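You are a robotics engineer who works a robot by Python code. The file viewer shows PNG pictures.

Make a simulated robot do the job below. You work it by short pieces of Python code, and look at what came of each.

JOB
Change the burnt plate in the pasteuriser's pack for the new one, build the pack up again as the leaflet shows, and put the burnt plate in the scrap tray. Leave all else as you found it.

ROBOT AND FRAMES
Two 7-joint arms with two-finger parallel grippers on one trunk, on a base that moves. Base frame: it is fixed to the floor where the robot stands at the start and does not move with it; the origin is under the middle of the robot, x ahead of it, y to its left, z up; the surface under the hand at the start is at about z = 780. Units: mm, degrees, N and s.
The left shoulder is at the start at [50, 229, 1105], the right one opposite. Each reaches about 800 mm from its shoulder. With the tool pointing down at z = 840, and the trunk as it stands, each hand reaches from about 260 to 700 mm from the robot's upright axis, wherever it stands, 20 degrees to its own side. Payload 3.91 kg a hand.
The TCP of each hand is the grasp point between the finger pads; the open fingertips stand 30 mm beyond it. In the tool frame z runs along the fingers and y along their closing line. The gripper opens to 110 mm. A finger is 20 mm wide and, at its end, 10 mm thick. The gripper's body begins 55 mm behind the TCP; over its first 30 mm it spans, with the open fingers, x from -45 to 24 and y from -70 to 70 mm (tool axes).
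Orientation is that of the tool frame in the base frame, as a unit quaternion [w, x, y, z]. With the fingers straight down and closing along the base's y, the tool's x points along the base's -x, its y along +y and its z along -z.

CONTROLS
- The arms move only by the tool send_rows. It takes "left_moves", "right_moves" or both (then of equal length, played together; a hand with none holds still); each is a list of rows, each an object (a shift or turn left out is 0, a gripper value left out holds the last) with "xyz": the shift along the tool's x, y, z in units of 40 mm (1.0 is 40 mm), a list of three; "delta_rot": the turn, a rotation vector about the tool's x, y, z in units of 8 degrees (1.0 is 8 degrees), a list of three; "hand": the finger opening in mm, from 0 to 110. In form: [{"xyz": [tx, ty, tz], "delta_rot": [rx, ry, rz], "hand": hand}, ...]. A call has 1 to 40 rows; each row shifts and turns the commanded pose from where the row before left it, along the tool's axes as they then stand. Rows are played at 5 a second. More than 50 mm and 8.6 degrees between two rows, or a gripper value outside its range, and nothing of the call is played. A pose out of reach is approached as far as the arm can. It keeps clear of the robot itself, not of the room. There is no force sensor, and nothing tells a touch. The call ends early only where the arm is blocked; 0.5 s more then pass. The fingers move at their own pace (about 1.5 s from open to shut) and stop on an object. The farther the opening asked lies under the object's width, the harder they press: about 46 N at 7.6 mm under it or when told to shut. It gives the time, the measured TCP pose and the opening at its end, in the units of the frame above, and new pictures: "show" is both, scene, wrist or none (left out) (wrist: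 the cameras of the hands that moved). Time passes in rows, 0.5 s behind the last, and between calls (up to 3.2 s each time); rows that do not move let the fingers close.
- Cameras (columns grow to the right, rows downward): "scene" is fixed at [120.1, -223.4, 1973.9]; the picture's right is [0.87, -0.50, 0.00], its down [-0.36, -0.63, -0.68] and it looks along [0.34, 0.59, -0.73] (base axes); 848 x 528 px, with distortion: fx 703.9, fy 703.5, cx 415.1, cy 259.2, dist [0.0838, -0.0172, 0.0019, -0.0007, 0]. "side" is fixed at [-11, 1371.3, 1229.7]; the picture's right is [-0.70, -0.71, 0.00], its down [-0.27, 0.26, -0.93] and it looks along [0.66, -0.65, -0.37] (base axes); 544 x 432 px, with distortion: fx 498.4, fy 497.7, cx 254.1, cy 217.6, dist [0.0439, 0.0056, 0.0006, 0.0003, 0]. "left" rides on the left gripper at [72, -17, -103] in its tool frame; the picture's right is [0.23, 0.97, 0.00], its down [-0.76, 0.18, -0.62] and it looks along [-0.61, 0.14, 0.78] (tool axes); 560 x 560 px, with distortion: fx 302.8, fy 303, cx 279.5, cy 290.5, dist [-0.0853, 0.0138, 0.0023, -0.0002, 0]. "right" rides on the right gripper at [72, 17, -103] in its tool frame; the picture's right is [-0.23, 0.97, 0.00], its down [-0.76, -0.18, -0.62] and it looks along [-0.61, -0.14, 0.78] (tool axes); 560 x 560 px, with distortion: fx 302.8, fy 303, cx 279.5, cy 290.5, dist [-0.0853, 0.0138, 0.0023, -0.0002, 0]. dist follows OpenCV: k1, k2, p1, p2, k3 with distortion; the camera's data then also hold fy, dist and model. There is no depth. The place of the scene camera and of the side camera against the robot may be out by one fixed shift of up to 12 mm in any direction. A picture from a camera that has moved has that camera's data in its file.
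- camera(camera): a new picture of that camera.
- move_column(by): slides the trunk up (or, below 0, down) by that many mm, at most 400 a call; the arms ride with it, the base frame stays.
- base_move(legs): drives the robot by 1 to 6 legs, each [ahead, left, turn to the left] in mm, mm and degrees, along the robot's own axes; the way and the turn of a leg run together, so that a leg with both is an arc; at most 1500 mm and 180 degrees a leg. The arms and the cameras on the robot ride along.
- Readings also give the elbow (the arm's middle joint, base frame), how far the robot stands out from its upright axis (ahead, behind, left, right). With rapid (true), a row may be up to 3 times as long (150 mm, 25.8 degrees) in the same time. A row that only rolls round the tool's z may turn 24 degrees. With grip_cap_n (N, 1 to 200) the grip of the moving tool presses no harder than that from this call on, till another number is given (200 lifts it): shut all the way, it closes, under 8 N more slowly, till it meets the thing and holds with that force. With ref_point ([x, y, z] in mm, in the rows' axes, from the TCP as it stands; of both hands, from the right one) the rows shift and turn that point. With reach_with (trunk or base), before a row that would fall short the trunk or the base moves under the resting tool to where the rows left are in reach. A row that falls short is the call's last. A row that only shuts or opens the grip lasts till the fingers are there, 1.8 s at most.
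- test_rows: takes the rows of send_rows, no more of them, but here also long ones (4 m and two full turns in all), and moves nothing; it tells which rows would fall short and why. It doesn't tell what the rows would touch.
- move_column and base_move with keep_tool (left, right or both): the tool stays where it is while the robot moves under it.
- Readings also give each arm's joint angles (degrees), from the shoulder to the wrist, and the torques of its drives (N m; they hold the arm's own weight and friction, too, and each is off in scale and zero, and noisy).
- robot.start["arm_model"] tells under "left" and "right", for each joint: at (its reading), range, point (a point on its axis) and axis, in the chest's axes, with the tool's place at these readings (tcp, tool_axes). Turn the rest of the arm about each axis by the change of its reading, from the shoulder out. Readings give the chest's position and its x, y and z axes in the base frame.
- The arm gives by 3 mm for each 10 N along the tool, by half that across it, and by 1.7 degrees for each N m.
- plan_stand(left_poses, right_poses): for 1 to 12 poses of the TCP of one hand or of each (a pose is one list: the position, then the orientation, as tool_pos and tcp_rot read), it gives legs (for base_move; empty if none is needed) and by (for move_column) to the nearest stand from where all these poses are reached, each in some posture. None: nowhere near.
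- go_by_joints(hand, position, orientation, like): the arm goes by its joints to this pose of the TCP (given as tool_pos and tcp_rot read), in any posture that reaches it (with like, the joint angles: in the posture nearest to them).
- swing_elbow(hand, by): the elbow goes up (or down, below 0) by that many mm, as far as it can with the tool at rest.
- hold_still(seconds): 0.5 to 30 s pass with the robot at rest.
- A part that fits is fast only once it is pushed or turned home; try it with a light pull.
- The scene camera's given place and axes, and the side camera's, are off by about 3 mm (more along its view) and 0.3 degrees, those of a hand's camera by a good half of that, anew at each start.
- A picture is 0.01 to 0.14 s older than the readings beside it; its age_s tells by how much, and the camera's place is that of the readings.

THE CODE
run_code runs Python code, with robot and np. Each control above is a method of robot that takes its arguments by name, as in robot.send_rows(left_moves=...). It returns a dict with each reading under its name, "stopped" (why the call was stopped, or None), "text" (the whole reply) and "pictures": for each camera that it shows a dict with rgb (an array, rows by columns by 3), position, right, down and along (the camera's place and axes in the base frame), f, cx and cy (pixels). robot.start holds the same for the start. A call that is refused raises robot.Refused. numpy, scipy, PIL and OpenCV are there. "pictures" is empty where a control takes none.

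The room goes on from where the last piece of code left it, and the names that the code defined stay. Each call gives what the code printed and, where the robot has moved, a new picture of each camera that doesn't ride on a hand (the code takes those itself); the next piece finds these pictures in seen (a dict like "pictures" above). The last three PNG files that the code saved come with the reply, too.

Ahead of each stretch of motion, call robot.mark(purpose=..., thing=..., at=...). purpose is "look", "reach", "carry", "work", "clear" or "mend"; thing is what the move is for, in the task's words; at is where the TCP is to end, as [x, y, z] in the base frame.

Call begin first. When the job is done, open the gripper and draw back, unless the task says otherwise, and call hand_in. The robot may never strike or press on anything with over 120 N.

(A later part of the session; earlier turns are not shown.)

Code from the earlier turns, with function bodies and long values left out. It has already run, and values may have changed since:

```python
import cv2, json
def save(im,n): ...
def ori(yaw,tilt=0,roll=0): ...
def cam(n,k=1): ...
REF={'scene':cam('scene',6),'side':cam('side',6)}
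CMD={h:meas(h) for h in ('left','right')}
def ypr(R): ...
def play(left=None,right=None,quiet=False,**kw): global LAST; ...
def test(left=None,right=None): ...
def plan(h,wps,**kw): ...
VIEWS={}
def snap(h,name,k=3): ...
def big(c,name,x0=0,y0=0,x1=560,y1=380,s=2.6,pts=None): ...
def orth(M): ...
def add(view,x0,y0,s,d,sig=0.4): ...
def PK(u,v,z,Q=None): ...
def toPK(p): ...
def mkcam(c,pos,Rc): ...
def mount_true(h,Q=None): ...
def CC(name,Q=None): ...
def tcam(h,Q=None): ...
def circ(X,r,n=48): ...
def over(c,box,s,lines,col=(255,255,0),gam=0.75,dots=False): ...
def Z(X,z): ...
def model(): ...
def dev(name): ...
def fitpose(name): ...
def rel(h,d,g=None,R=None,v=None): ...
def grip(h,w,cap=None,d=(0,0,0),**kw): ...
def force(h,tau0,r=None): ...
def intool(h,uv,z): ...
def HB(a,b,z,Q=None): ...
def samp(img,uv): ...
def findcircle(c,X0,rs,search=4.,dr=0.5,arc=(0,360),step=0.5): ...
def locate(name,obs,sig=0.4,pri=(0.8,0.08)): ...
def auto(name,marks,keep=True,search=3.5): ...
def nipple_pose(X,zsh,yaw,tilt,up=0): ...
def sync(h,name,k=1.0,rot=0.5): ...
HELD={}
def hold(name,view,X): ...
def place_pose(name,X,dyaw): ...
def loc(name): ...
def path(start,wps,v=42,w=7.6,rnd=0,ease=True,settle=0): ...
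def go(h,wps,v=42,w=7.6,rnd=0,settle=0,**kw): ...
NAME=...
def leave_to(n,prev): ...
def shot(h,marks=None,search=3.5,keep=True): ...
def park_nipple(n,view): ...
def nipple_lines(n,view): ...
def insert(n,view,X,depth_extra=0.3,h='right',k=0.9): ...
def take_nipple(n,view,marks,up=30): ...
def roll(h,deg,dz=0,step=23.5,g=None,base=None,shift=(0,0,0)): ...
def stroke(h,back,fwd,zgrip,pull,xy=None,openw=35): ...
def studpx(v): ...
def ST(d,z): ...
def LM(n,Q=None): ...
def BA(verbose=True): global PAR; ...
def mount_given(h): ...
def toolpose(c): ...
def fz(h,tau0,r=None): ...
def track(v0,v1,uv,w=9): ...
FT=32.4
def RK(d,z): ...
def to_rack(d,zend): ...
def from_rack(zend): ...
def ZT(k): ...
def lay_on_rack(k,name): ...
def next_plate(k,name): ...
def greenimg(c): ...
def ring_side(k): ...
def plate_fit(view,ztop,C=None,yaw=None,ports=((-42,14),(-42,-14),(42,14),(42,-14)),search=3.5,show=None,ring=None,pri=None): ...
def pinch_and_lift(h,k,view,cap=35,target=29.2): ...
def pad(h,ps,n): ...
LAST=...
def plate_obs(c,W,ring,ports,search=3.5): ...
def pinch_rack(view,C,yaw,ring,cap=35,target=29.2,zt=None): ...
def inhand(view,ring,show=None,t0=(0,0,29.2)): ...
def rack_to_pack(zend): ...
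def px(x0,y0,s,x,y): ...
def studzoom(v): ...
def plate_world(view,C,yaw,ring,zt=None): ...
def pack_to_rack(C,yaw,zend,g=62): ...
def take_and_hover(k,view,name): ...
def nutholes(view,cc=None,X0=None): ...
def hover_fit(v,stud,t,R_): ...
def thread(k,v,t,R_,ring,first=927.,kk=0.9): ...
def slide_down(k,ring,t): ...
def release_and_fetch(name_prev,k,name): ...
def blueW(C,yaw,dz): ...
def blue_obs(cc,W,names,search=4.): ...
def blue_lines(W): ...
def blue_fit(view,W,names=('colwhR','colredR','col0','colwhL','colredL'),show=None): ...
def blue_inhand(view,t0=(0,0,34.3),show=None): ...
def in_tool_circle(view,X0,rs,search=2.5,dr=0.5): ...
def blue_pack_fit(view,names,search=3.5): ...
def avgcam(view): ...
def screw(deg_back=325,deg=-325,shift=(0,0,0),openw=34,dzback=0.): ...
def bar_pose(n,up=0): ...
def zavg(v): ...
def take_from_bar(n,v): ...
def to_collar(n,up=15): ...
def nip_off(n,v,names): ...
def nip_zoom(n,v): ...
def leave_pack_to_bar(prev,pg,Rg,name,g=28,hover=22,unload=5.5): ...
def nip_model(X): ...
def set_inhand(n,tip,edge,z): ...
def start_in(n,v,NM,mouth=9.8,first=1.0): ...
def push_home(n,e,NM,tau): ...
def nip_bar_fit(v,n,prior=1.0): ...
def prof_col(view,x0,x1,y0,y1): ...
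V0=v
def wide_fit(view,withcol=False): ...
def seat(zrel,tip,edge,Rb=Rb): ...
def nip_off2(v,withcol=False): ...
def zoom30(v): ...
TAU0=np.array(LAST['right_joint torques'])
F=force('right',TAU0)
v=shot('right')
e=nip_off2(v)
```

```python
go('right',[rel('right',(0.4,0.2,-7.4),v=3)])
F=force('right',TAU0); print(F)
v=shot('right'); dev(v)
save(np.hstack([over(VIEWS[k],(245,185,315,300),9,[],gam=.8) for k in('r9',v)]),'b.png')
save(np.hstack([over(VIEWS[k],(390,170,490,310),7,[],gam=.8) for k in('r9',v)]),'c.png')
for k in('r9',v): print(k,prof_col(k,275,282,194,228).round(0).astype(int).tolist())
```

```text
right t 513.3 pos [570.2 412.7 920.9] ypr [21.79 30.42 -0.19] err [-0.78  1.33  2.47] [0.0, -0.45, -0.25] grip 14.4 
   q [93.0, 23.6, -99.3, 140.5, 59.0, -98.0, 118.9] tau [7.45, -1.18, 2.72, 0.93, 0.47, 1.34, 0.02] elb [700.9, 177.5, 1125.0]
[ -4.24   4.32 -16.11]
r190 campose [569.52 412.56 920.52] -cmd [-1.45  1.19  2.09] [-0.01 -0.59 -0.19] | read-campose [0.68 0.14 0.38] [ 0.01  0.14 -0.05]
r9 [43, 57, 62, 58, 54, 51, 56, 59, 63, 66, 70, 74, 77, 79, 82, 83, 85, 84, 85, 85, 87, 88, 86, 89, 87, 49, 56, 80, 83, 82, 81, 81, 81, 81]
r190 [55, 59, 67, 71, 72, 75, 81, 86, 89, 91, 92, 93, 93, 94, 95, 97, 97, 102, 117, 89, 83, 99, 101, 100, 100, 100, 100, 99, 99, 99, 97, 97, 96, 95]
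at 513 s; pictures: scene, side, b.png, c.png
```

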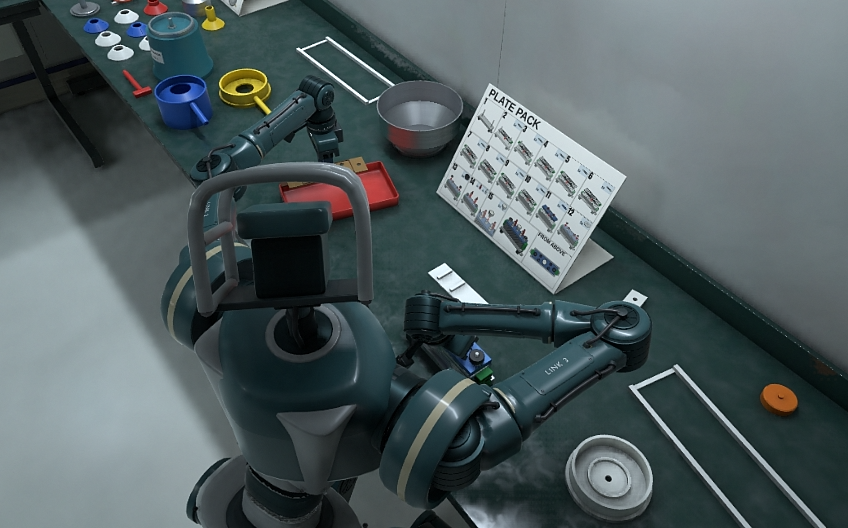

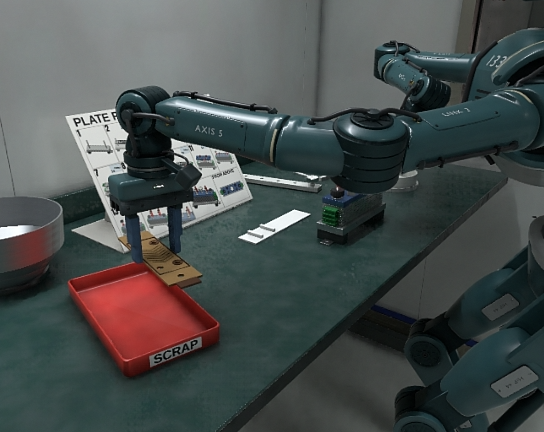

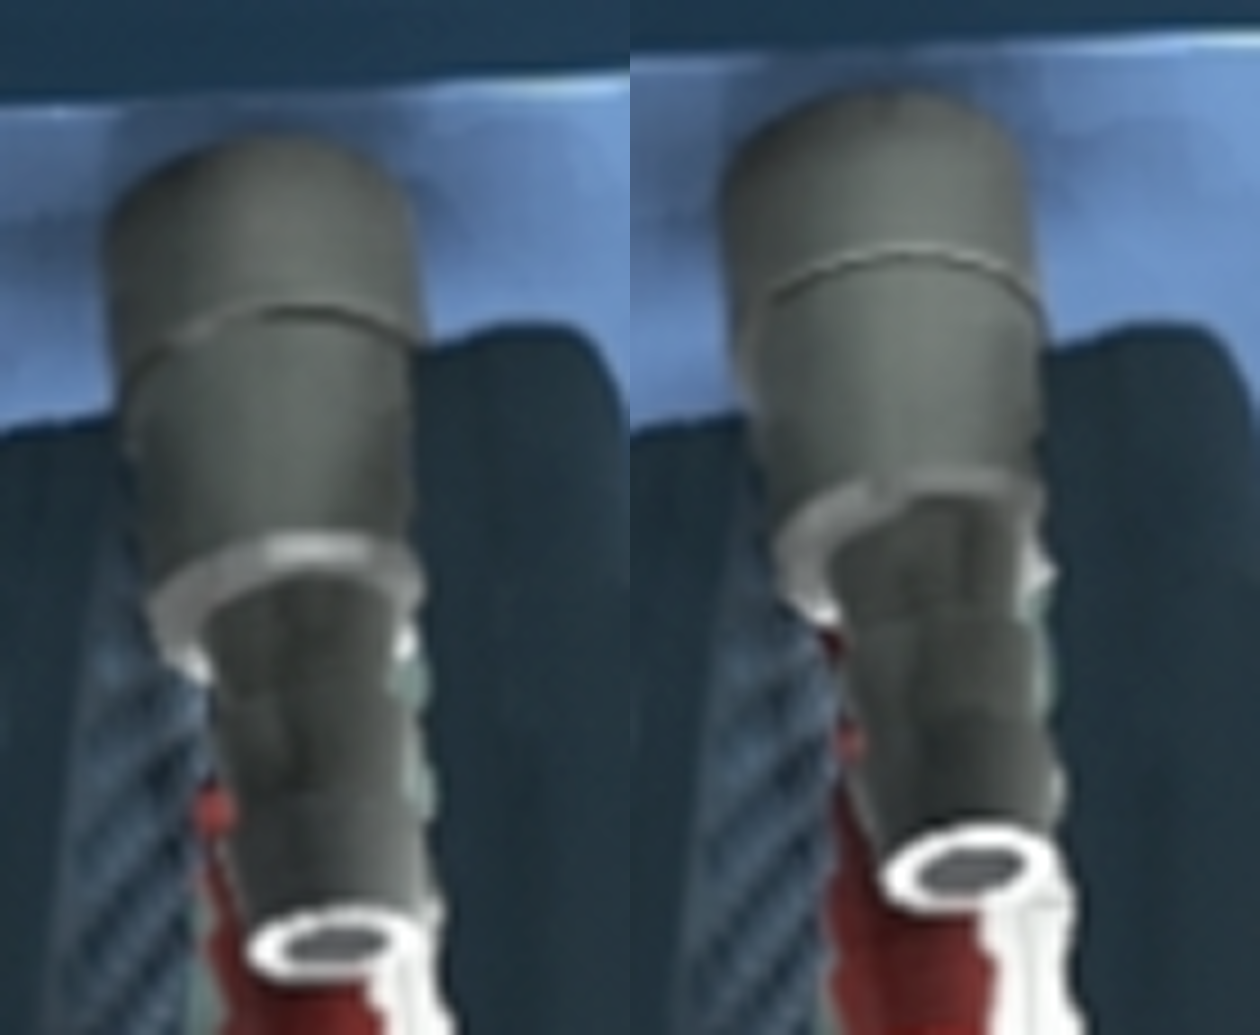

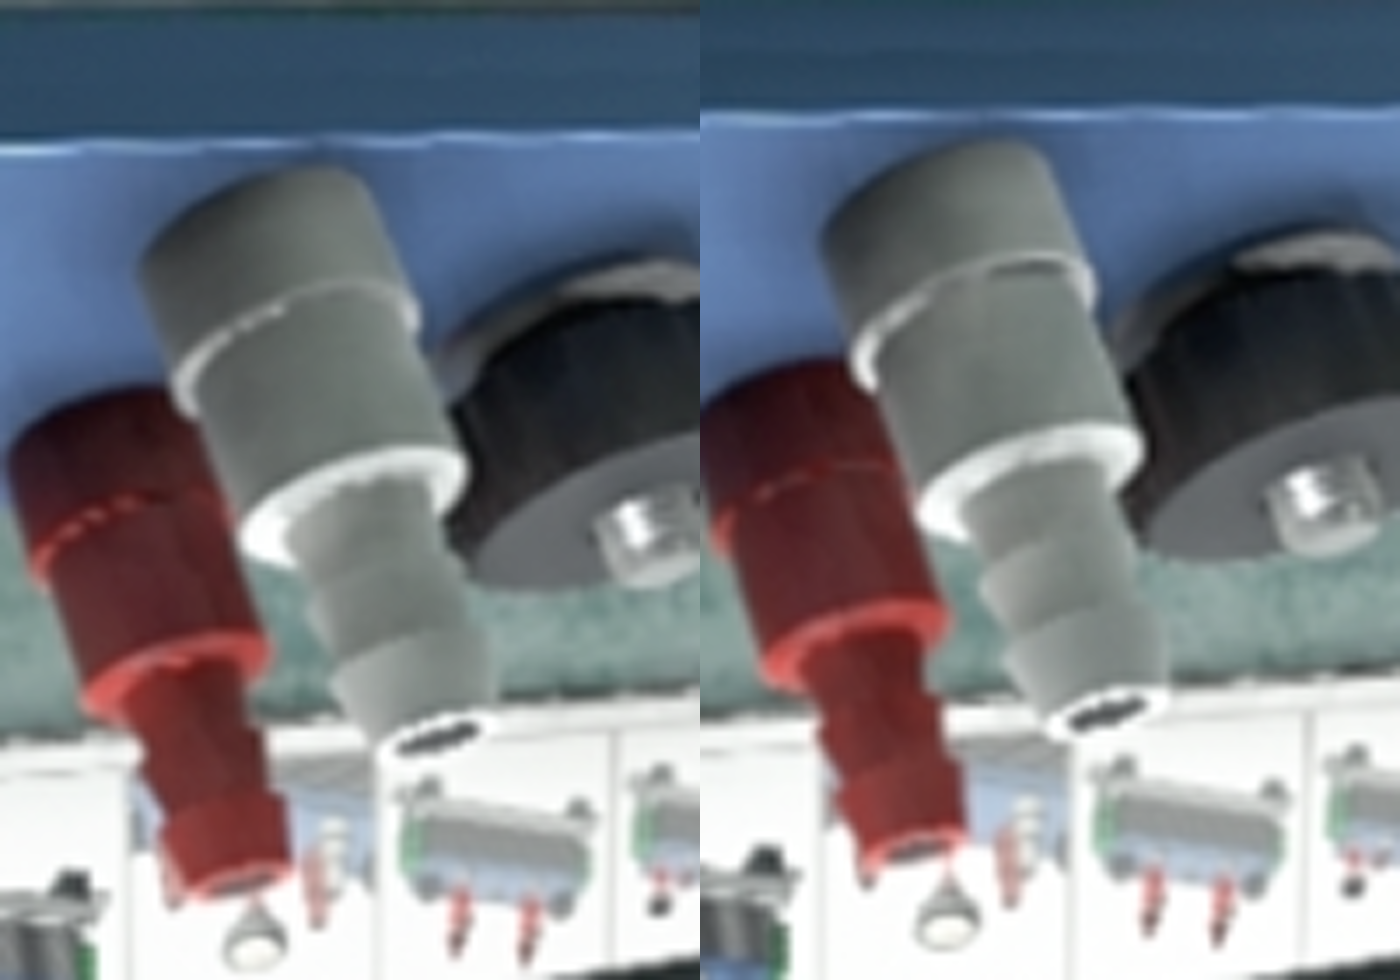

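```python
def gray(v): return cv2.cvtColor(VIEWS[v]['rgb'],cv2.COLOR_RGB2GRAY).astype(np.float32)
save(np.hstack([over(VIEWS[k],(400,180,475,290),9,[],gam=.8) for k in('r9',v)]),'a.png')
save(np.vstack([over(VIEWS[k],(130,165,530,300),3,[],gam=.8) for k in('r9',v)]),'b.png')
for k in('r9',v): print(k,VIEWS[k]['tcp'][0],toolpose(VIEWS[k])[0],ypr(toolpose(VIEWS[k])[1]))
```

```text
r9 [570.6 411.6 916.1] [570.5 412.2 916.3] [21.6  29.9   0.31]
r190 [570.2 412.7 920.9] [569.52 412.56 920.52] [21.88 30.54 -0.27]
at 513 s; pictures: a.png, b.png
```

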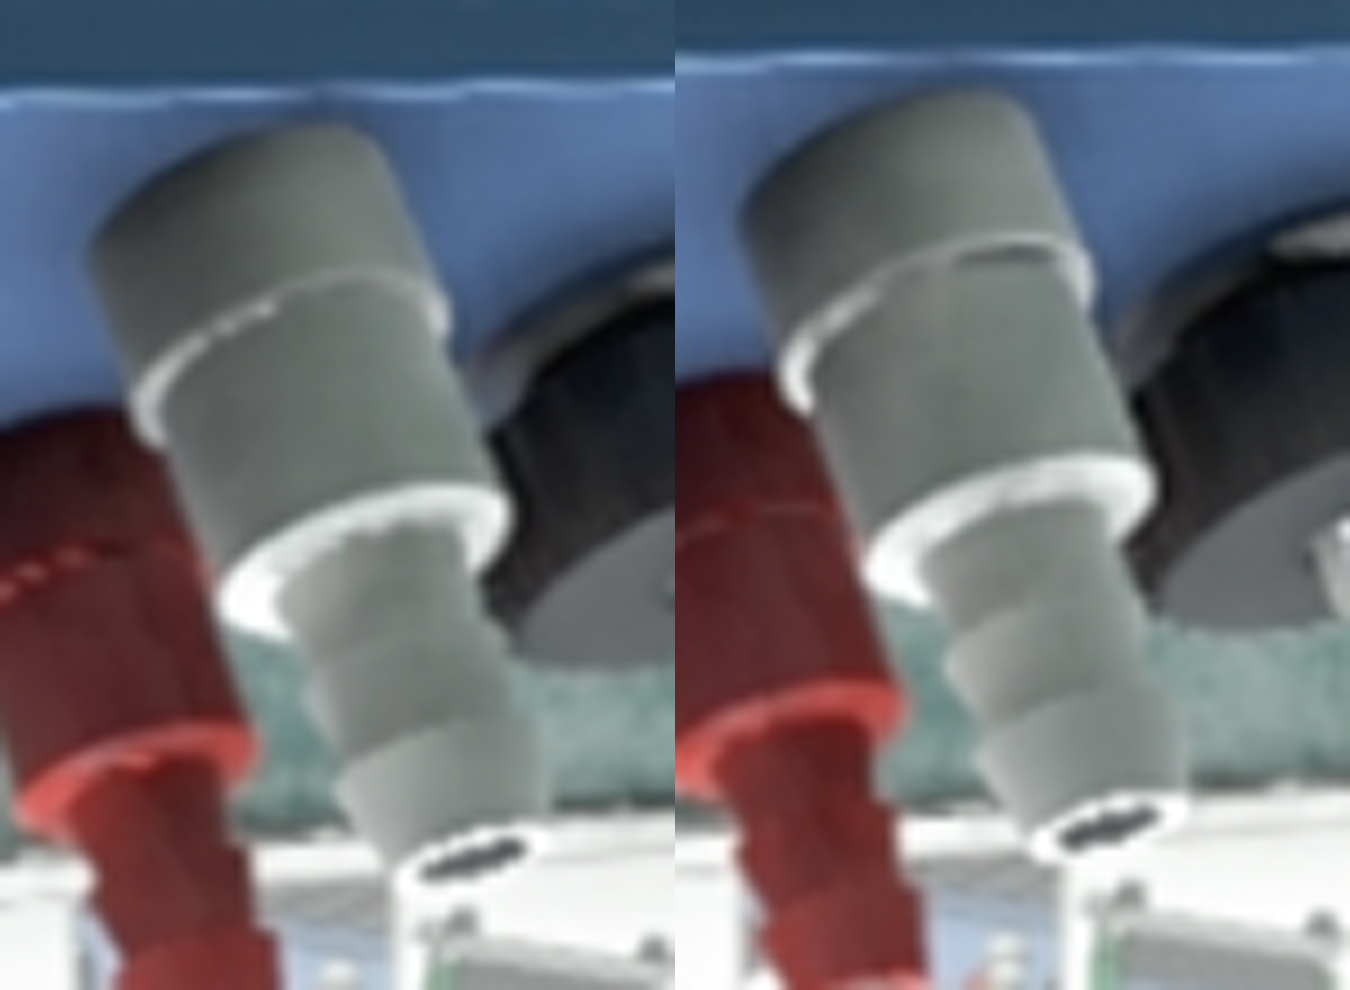

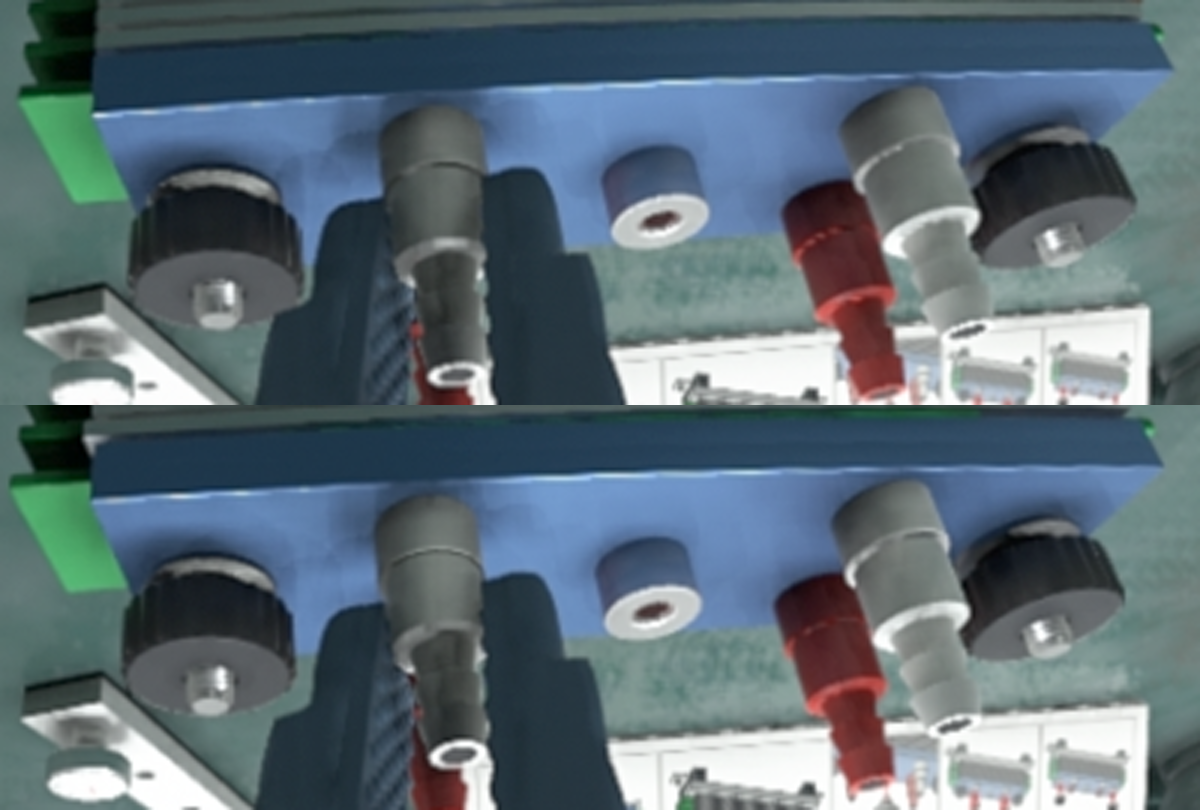

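```python
robot.mark(purpose='clear',thing=NAME['whR'],at=list(Z(CMD['right'][0],968)))
grip('right',25,d=(0,0,3.2),quiet=True)
TW=Z(LM('colwhL')+PK(0.7,0.3,0)-PK(0,0,0),919.0+FT)
robot.mark(purpose='mend',thing=NAME['whL'],at=list(TW))
p0=CMD['right'][0]; RV=ori(22)
wps=[rel('right',(0,0,18),v=12),rel('right',(-3,-1,46),g=25,v=25),(Z(p0+(TW-p0)*0.55,973),ori(22,14),6),(TW+[0,0,17],RV,0),(TW+[0,0,6],RV,0,6)]
ps=plan('right',wps,rnd=0.7,settle=1); test(right=ps); play(right=ps)
v=shot('right'); dev(v)
p,R=blue_pack_fit(v,('col0',)); print(p-TW)
save(over(VIEWS[v]['cc'],(100,60,420,340),3,[circ(Z(LM('col'+k),918.6),4.2,12) for k in('whL','whR','redL','redR')]+[circ(LM('col0'),9,20)],dots=True,gam=.8),'a.png')
```

```text
right 11 every row is in reach
right t 516.3 pos [568.5 501.7 955. ] ypr [21.68  0.11 -0.02] err [-1.1   1.99 -2.4 ] [0.02, -0.11, -0.32] grip 0.0 
   q [90.8, 13.8, -84.1, 107.6, 92.5, -95.7, 96.2] tau [15.65, 0.66, 7.26, 1.03, 0.1, 0.07, -0.01] elb [691.9, 227.1, 1114.5]
r191 campose [567.55 500.44 955.8 ] -cmd [-2.05  0.73 -1.6 ] [-0.12 -0.12 -0.27] | read-campose [ 0.95  1.26 -0.8 ] [ 0.14  0.   -0.06]
   col0 [-0.9  0.7] 4.08
r191 tool [568.41 499.8  955.81] [21.73  0.06 -0.17] shift [ 0.39 -1.27  0.41] -cmd [-1.18  0.08 -1.59] res px [-0.1, 0.0]
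[-1.18  0.08  4.41]
at 516 s; pictures: scene, side, a.png
```

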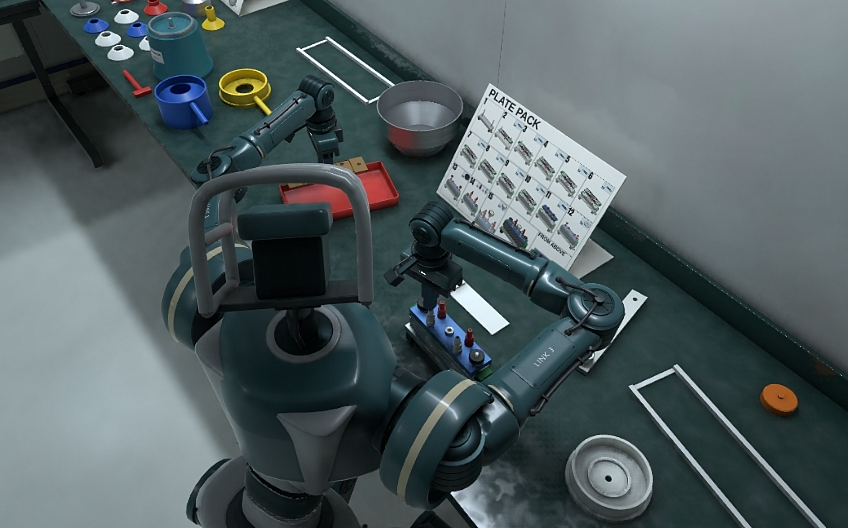

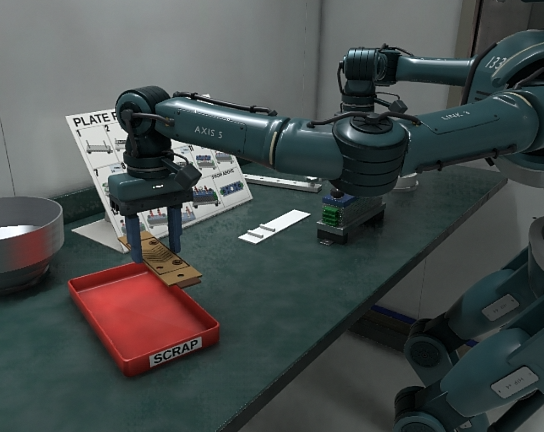

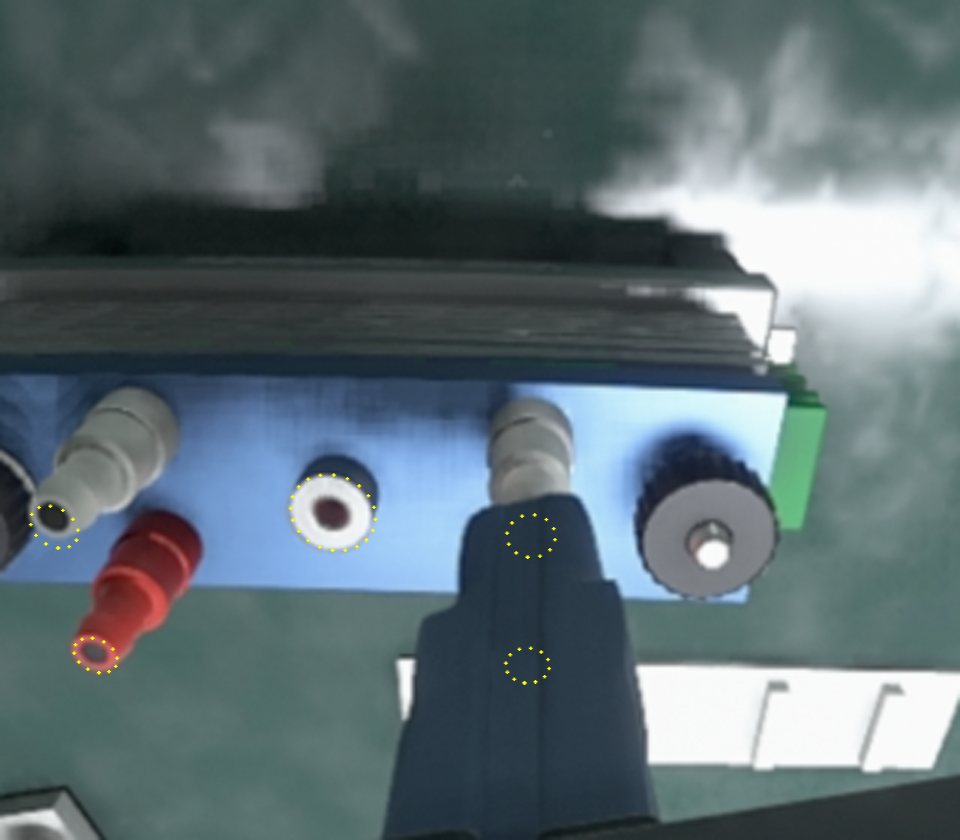

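```python
TAU0=np.array(LAST['right_joint torques']); va=v
go('right',[rel('right',(0.8,0,-11.3),v=3)])
print(force('right',TAU0))
v=shot('right'); dev(v); p,R=blue_pack_fit(v,('col0',)); print(p-TW)
save(np.hstack([over(VIEWS[k],(245,180,310,245),10,[],gam=.8) for k in(va,v)]),'b.png')
cs=cam('scene',6); save(np.hstack([over(cs,(420,300,490,370),10,[]),over(REF['scene'],(420,300,490,370),10,[])]),'c.png')
save(over(VIEWS[v]['cc'],(80,170,200,310),7,[circ(Z(LM('col'+k),z),r,16) for k in('whR','redR') for z,r in((918.3,4.2),(885.3,9))],dots=True,gam=.8),'a.png')
```

```text
right t 517.6 pos [569.1 502.4 948.3] ypr [21.79  0.25  0.07] err [-1.3   2.69  2.2 ] [0.16, -0.2, -0.21] grip 0.0 
   q [89.9, 13.8, -84.7, 107.4, 91.4, -95.0, 95.9] tau [11.61, 0.41, 4.14, -0.56, -0.06, -0.08, -0.12] elb [690.4, 229.8, 1110.9]
[  1.94   4.08 -13.41]
r192 campose [568.99 501.91 948.19] -cmd [-1.41  2.2   2.09] [ 0.15 -0.15 -0.2 ] | read-campose [0.11 0.49 0.11] [ 0.01 -0.06 -0.01]
   col0 [-0.3  0.7] 4.17
r192 tool [569.13 501.3  948.44] [21.8   0.19  0.07] shift [ 0.09 -0.86  0.2 ] -cmd [-1.27  1.58  2.34] res px [-0.0, 0.0]
[-0.47  1.58 -2.96]
at 518 s; pictures: scene, side, b.png, c.png, a.png
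```

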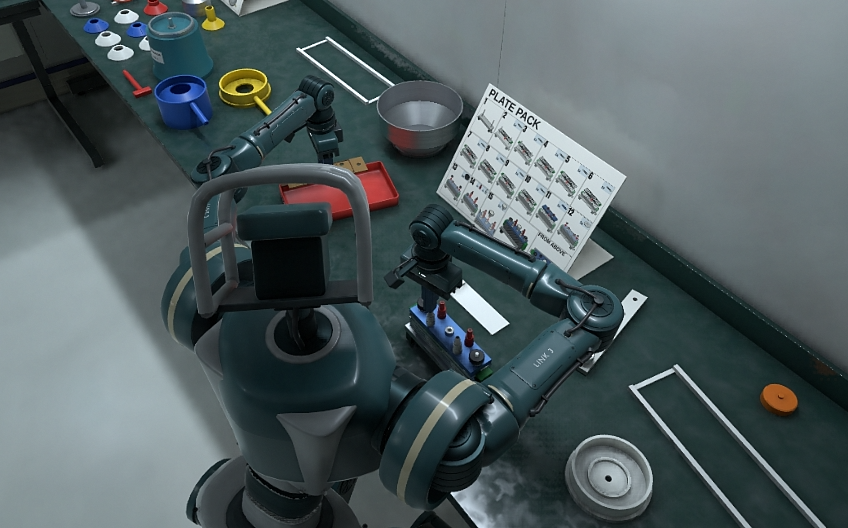

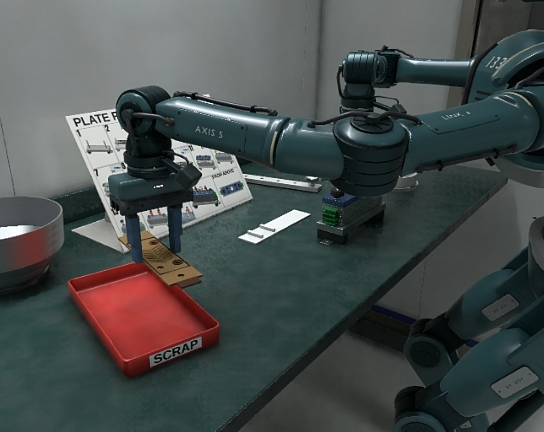

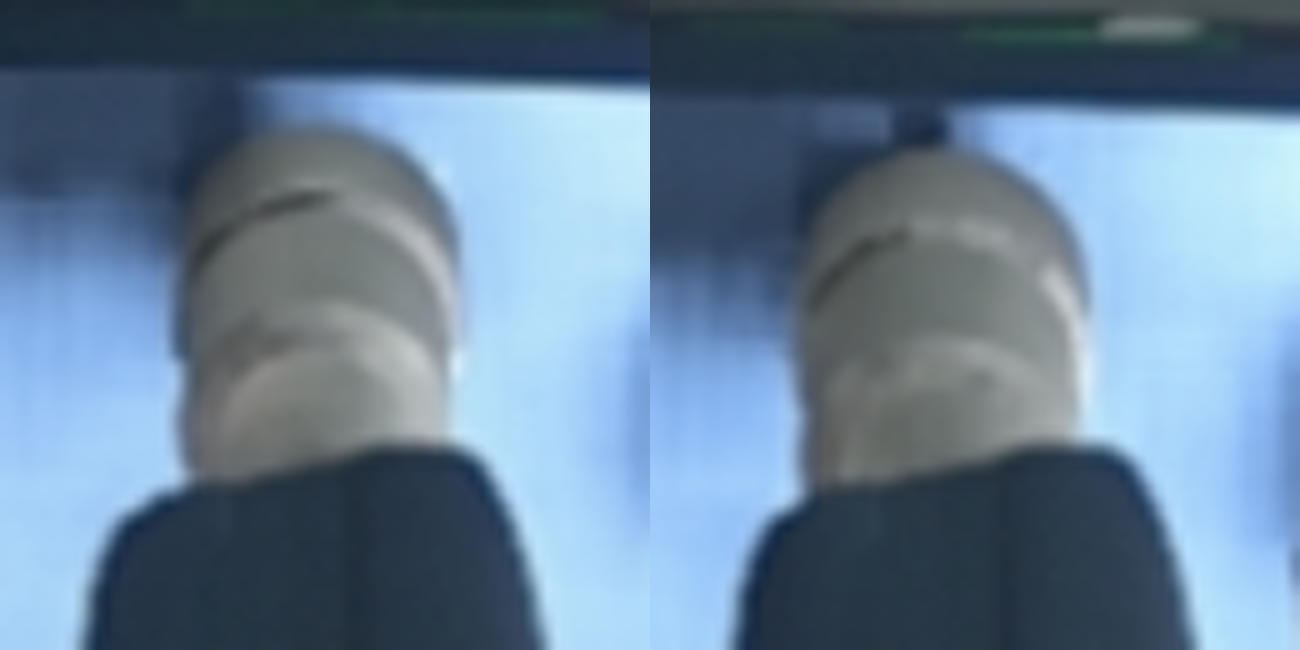

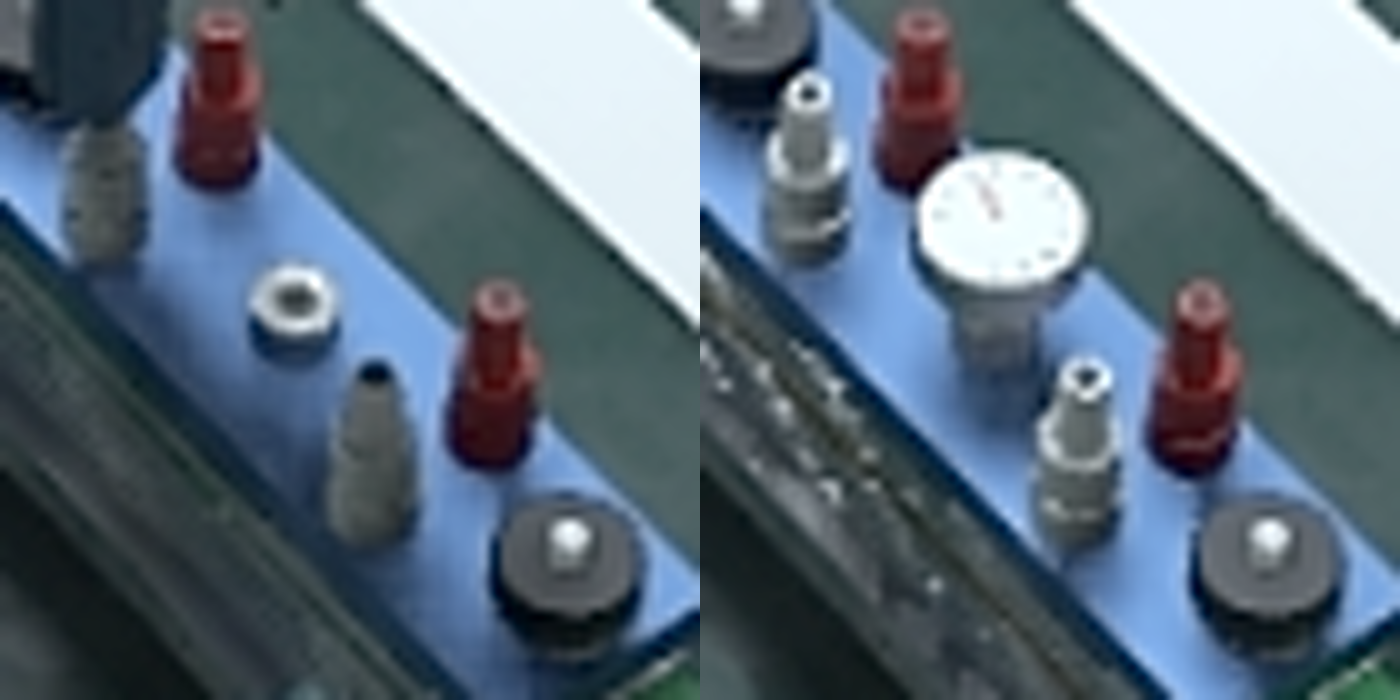

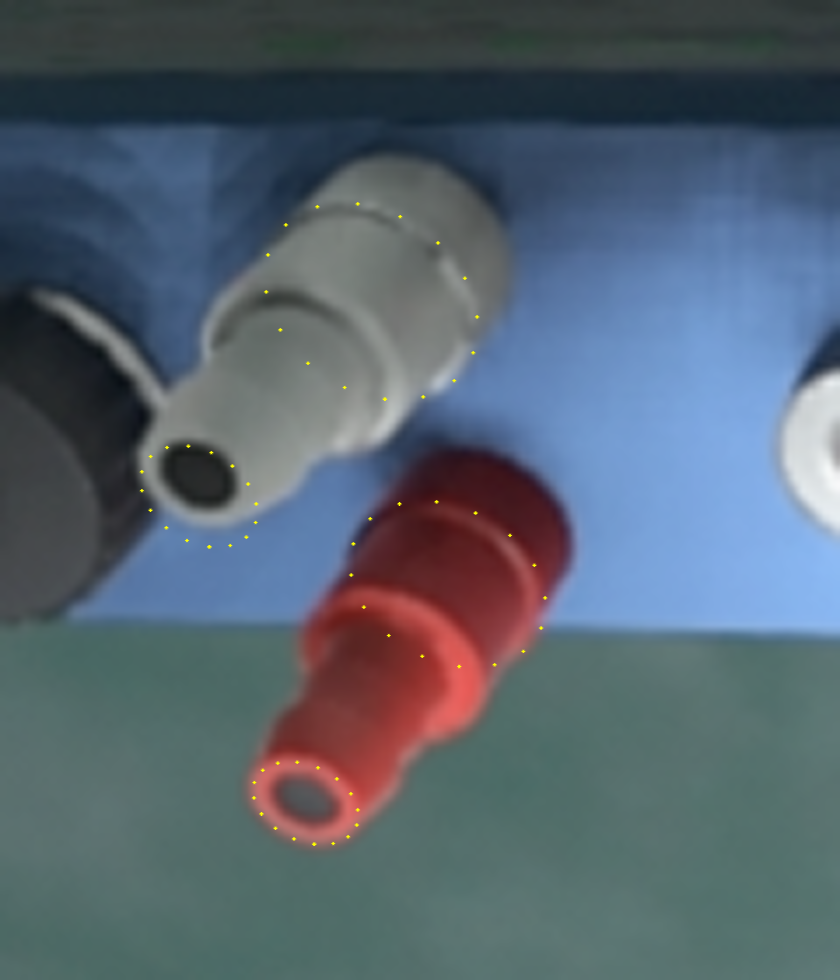

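```python
go('right',[rel('right',(0,-0.6,-3.2),v=2)])
print(force('right',TAU0))
vb=shot('right'); dev(vb); p,R=blue_pack_fit(vb,('col0',)); print(p-TW)
save(np.hstack([over(VIEWS[k],(250,185,305,235),9,[],gam=.8) for k in(va,v,vb)]),'b.png')
for k in(va,v,vb): print(k,prof_col(k,274,281,190,222).round(0).astype(int).tolist())
```

```text
right t 518.4 pos [569.1 501.9 948.1] ypr [21.79  0.38  0.16] err [-1.3   2.79  5.2 ] [0.29, -0.29, -0.21] grip 0.0 
   q [89.9, 13.9, -84.7, 107.7, 91.2, -94.9, 96.0] tau [8.41, 0.61, 2.12, 0.86, 0.08, -0.06, -0.07] elb [691.3, 226.5, 1112.7]
[ -0.27   1.36 -20.45]
r193 campose [569.7  501.8  948.21] -cmd [-0.7   2.68  5.31] [ 0.39 -0.2  -0.24] | read-campose [-0.6   0.1  -0.11] [-0.1  -0.09  0.02]
   col0 [0.7 1.3] 4.11
r193 tool [569.04 500.53 948.15] [21.76  0.33  0.28] shift [-0.36 -1.32 -0.  ] -cmd [-1.36  1.42  5.25] res px [-0.1, -0.0]
[-0.56  0.82 -3.25]
r191 [135, 129, 109, 90, 89, 92, 96, 104, 110, 87, 88, 99, 98, 98, 98, 99, 98, 97, 96, 99, 112, 121, 118, 108, 108, 115, 112, 108, 107, 107, 104, 100]
r192 [76, 116, 126, 125, 121, 111, 95, 89, 93, 95, 98, 105, 119, 124, 114, 102, 98, 98, 98, 100, 101, 101, 101, 106, 124, 130, 126, 115, 110, 108, 107, 105]
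r193 [77, 125, 142, 141, 139, 124, 108, 102, 106, 108, 111, 117, 124, 121, 115, 101, 97, 97, 98, 98, 98, 97, 97, 102, 119, 127, 123, 110, 103, 105, 107, 107]
at 518 s; pictures: scene, side, b.png
```

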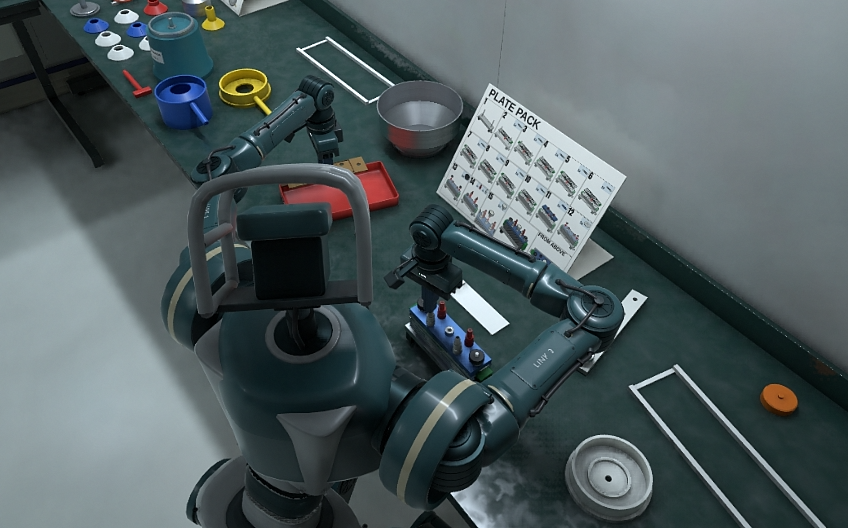

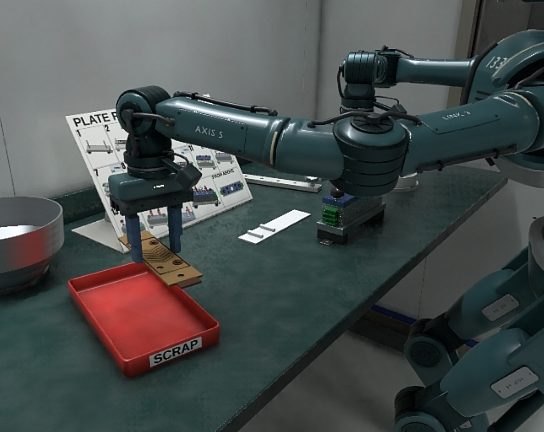

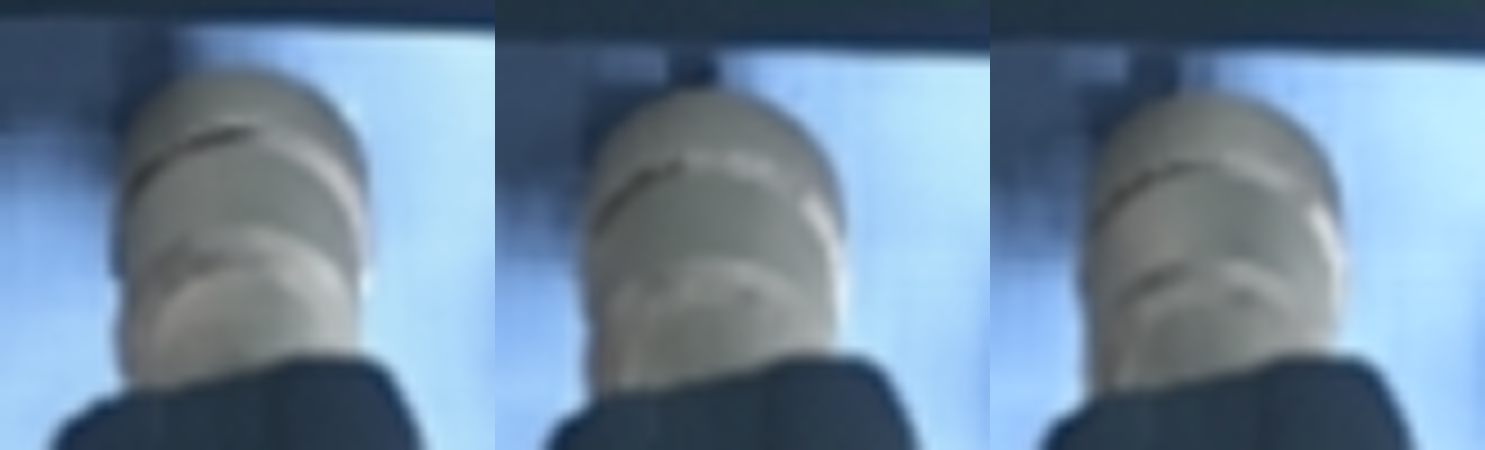

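```python
TW2=Z(LM('colwhR')+PK(0.7,0.0,0)-PK(0,0,0),948.3)
robot.mark(purpose='mend',thing=NAME['whR'],at=list(TW2))
off=np.array([1.2,-1.0,-1.0])
wps=[rel('right',(0,0,18),v=9),(Z((CMD['right'][0]+TW2)/2,966),RV,0,25),(TW2+off+[0,0,15],RV,0,25),(TW2+off+[0,0,6.5],RV,0,6)]
ps=plan('right',wps,rnd=0.6,settle=1); play(right=ps)
va=shot('right'); dev(va); p,R=blue_pack_fit(va,('col0',)); print(p-TW2)
TAU0=np.array(LAST['right_joint torques']); e=p-TW2
assert np.abs(e[:2]).max()<3.5 and 2<e[2]<9
vdir=PK(0,1,0)-PK(0,0,0)
d1=np.array([-0.8*e[0],-0.8*e[1],-e[2]-2.0])-1.0*vdir
go('right',[rel('right',d1,v=3),rel('right',d1+[0,0,-4.8]+1.8*vdir,v=2)])
print(force('right',TAU0))
vb=shot('right'); dev(vb); p,R=blue_pack_fit(vb,('col0',)); print(p-TW2)
save(np.hstack([over(VIEWS[k]['cc'],(250,185,305,235),11,[circ(Z(LM('colwhR'),z),r,20) for z,r in((885.3,9),(899.3,7.7))],dots=True,gam=.8) for k in(va,vb)]),'b.png')
save(over(VIEWS[vb]['cc'],(330,150,500,310),5,[circ(Z(LM('col'+k),z),r,16) for k in('whL','redL') for z,r in((918.3,4.2),(885.3,9))],dots=True,gam=.8),'a.png')
```

```text
right t 520.5 pos [579.5 415.8 953.6] ypr [21.68  0.09 -0.13] err [-1.17  0.57 -0.2 ] [-0.09, -0.13, -0.32] grip 0.0 
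   q [88.9, 29.6, -82.4, 123.3, 93.0, -96.5, 96.0] tau [13.34, -0.02, 6.45, 0.43, 0.16, -0.02, -0.02] elb [701.0, 143.0, 1106.2]
r194 campose [578.25 415.81 951.88] -cmd [-2.42  0.58 -1.92] [-0.01 -0.16 -0.37] | read-campose [ 1.25 -0.01  1.72] [-0.08  0.03  0.04]
   col0 [0.1 0.3] 4.05
r194 tool [578.03 415.43 952.21] [21.64  0.14 -0.07] shift [-0.84 -0.37 -0.53] -cmd [-2.64  0.2  -1.59] res px [-0.0, -0.1]
[-1.44 -0.8   3.91]
right t 522.0 pos [580.4 417.7 948.3] ypr [21.79  0.23 -0.04] err [-2.21  1.73  5.21] [0.04, -0.22, -0.21] grip 0.0 
   q [88.5, 29.6, -82.8, 122.7, 92.2, -96.2, 95.4] tau [7.25, 0.56, 1.9, -0.65, -0.25, 0.42, -0.07] elb [697.5, 140.7, 1109.2]
[  2.78   3.38 -21.01]
r195 campose [581.25 417.4  948.46] -cmd [-1.37  1.42  5.37] [ 0.12 -0.29 -0.25] | read-campose [-0.85  0.3  -0.16] [-0.07  0.06  0.04]
   col0 [0.6 0.2] 4.02
r195 tool [580.75 417.27 948.26] [21.75  0.31  0.  ] shift [-0.07 -0.27 -0.12] -cmd [-1.86  1.3   5.17] res px [-0.0, -0.0]
[ 1.29  1.04 -0.04]
at 522 s; pictures: scene, side, b.png, a.png
```

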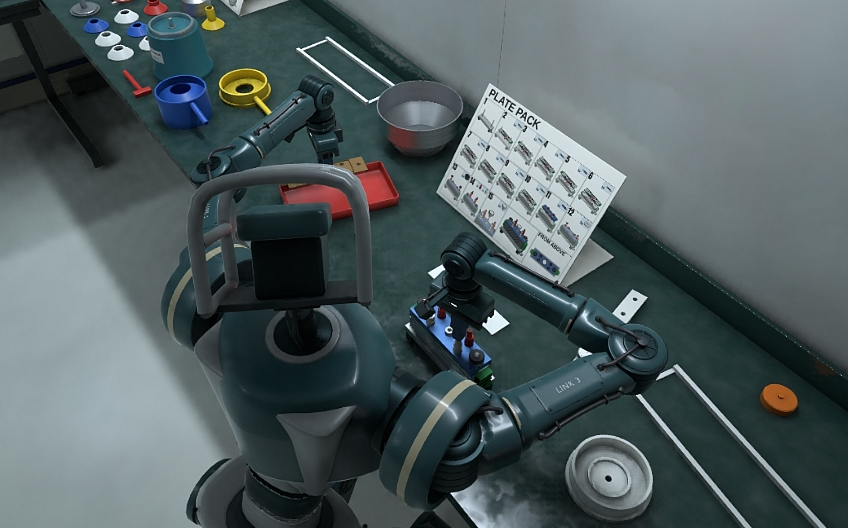

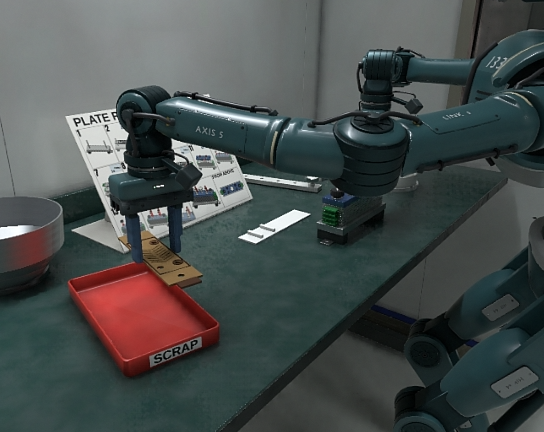

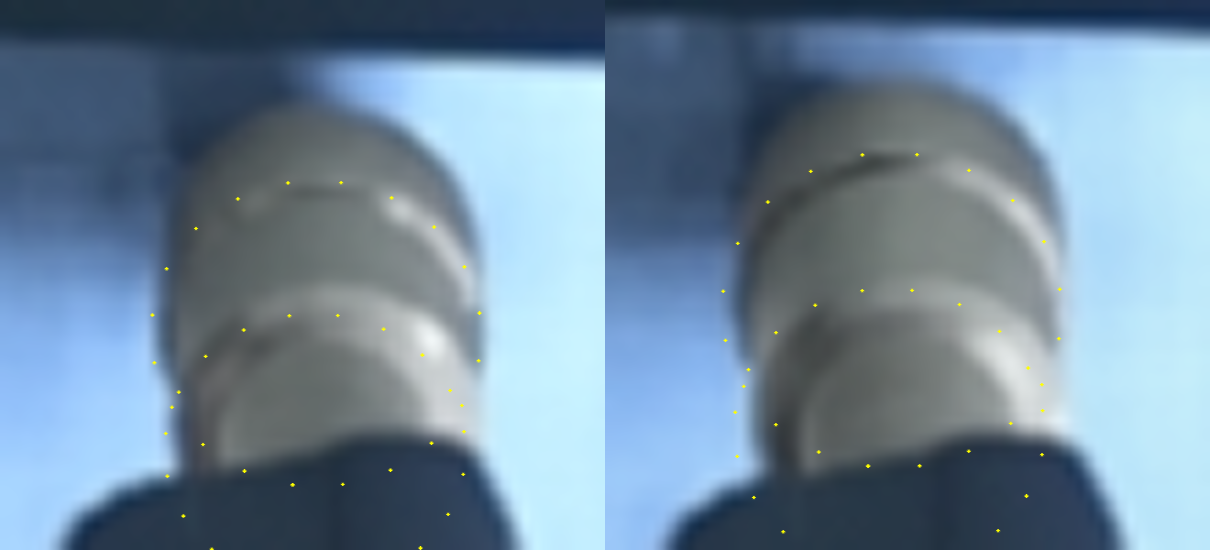

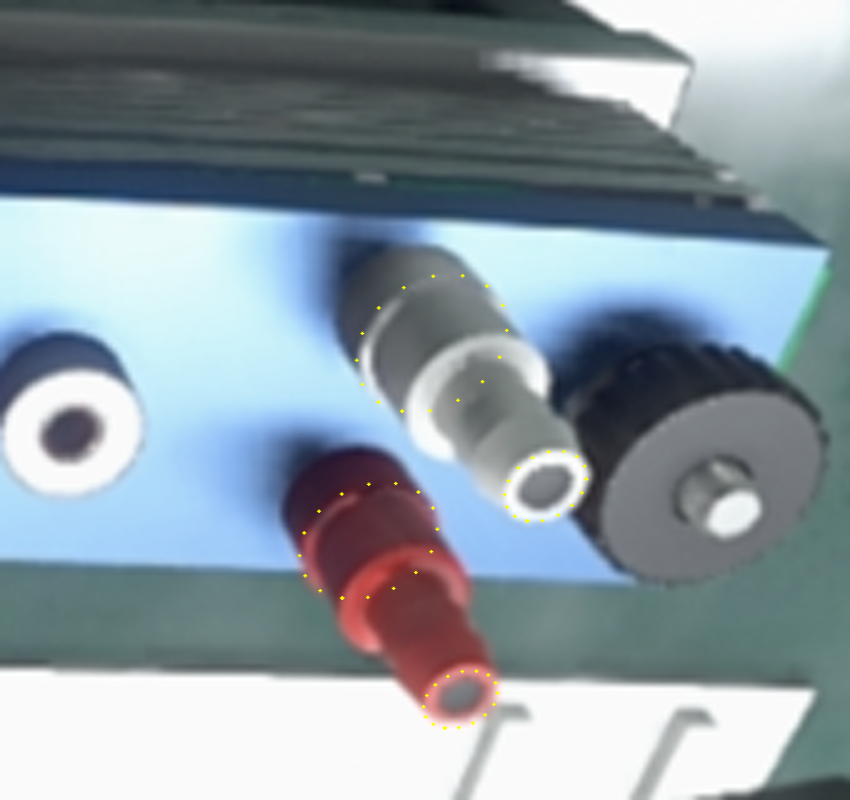

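```python
robot.mark(purpose='clear',thing=NAME['whR'],at=list(Z(CMD['right'][0],965)))
DB=np.array([822.8,318.0,821.0]); RB=ori(20)
pgD=Z(DB,837.4)
robot.mark(purpose='reach',thing='dial thermometer',at=list(pgD))
p0=CMD['right'][0]
wps=[rel('right',(-1.0,-0.2,9),v=5),rel('right',(0,0,24),g=6,v=15),(Z(p0+(pgD-p0)*0.4,962),RB,28),(Z(p0+(pgD-p0)*0.9,915),RB,46),(pgD+[0,0,48],RB,46),(pgD+[0,0,22],RB,46,16)]
ps=plan('right',wps,rnd=0.6,settle=1); test(right=ps); play(right=ps)
v=shot('right'); dev(v); c=CC(v)
save(over(c,(170,120,400,330),4,[circ(DB,16.5,24),circ(LM('h2'),5.1,12)],dots=True,gam=1),'a.png')
save(np.vstack([np.hstack([over(VIEWS[k],(200,160,370,320),3,[],gam=.9) for k in ks]) for ks in(('r3','r4','r5'),('r6','r7',v))]),'b.png')
cs=cam('scene',6); save(np.hstack([over(cs,(420,300,490,370),10,[]),over(REF['scene'],(420,300,490,370),10,[])]),'c.png')
```

```text
right 14 every row is in reach
right t 524.9 pos [822.1 319.7 857.8] ypr [19.81  0.19 -0.27] err [-0.7  1.7 -1.6] [-0.19, -0.27, -0.19] grip 45.8 
   q [79.6, 45.9, -86.4, 87.9, 82.7, -85.9, 46.1] tau [17.14, 0.69, 7.17, 1.53, 0.1, -0.01, -0.06] elb [680.7, 53.3, 1073.6]
r196 campose [822.07 319.9  857.09] -cmd [-0.73  1.9  -2.31] [-0.07 -0.18 -0.07] | read-campose [ 0.03 -0.2   0.71] [-0.11 -0.09 -0.12]
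at 525 s; pictures: scene, side, a.png, b.png, c.png
```

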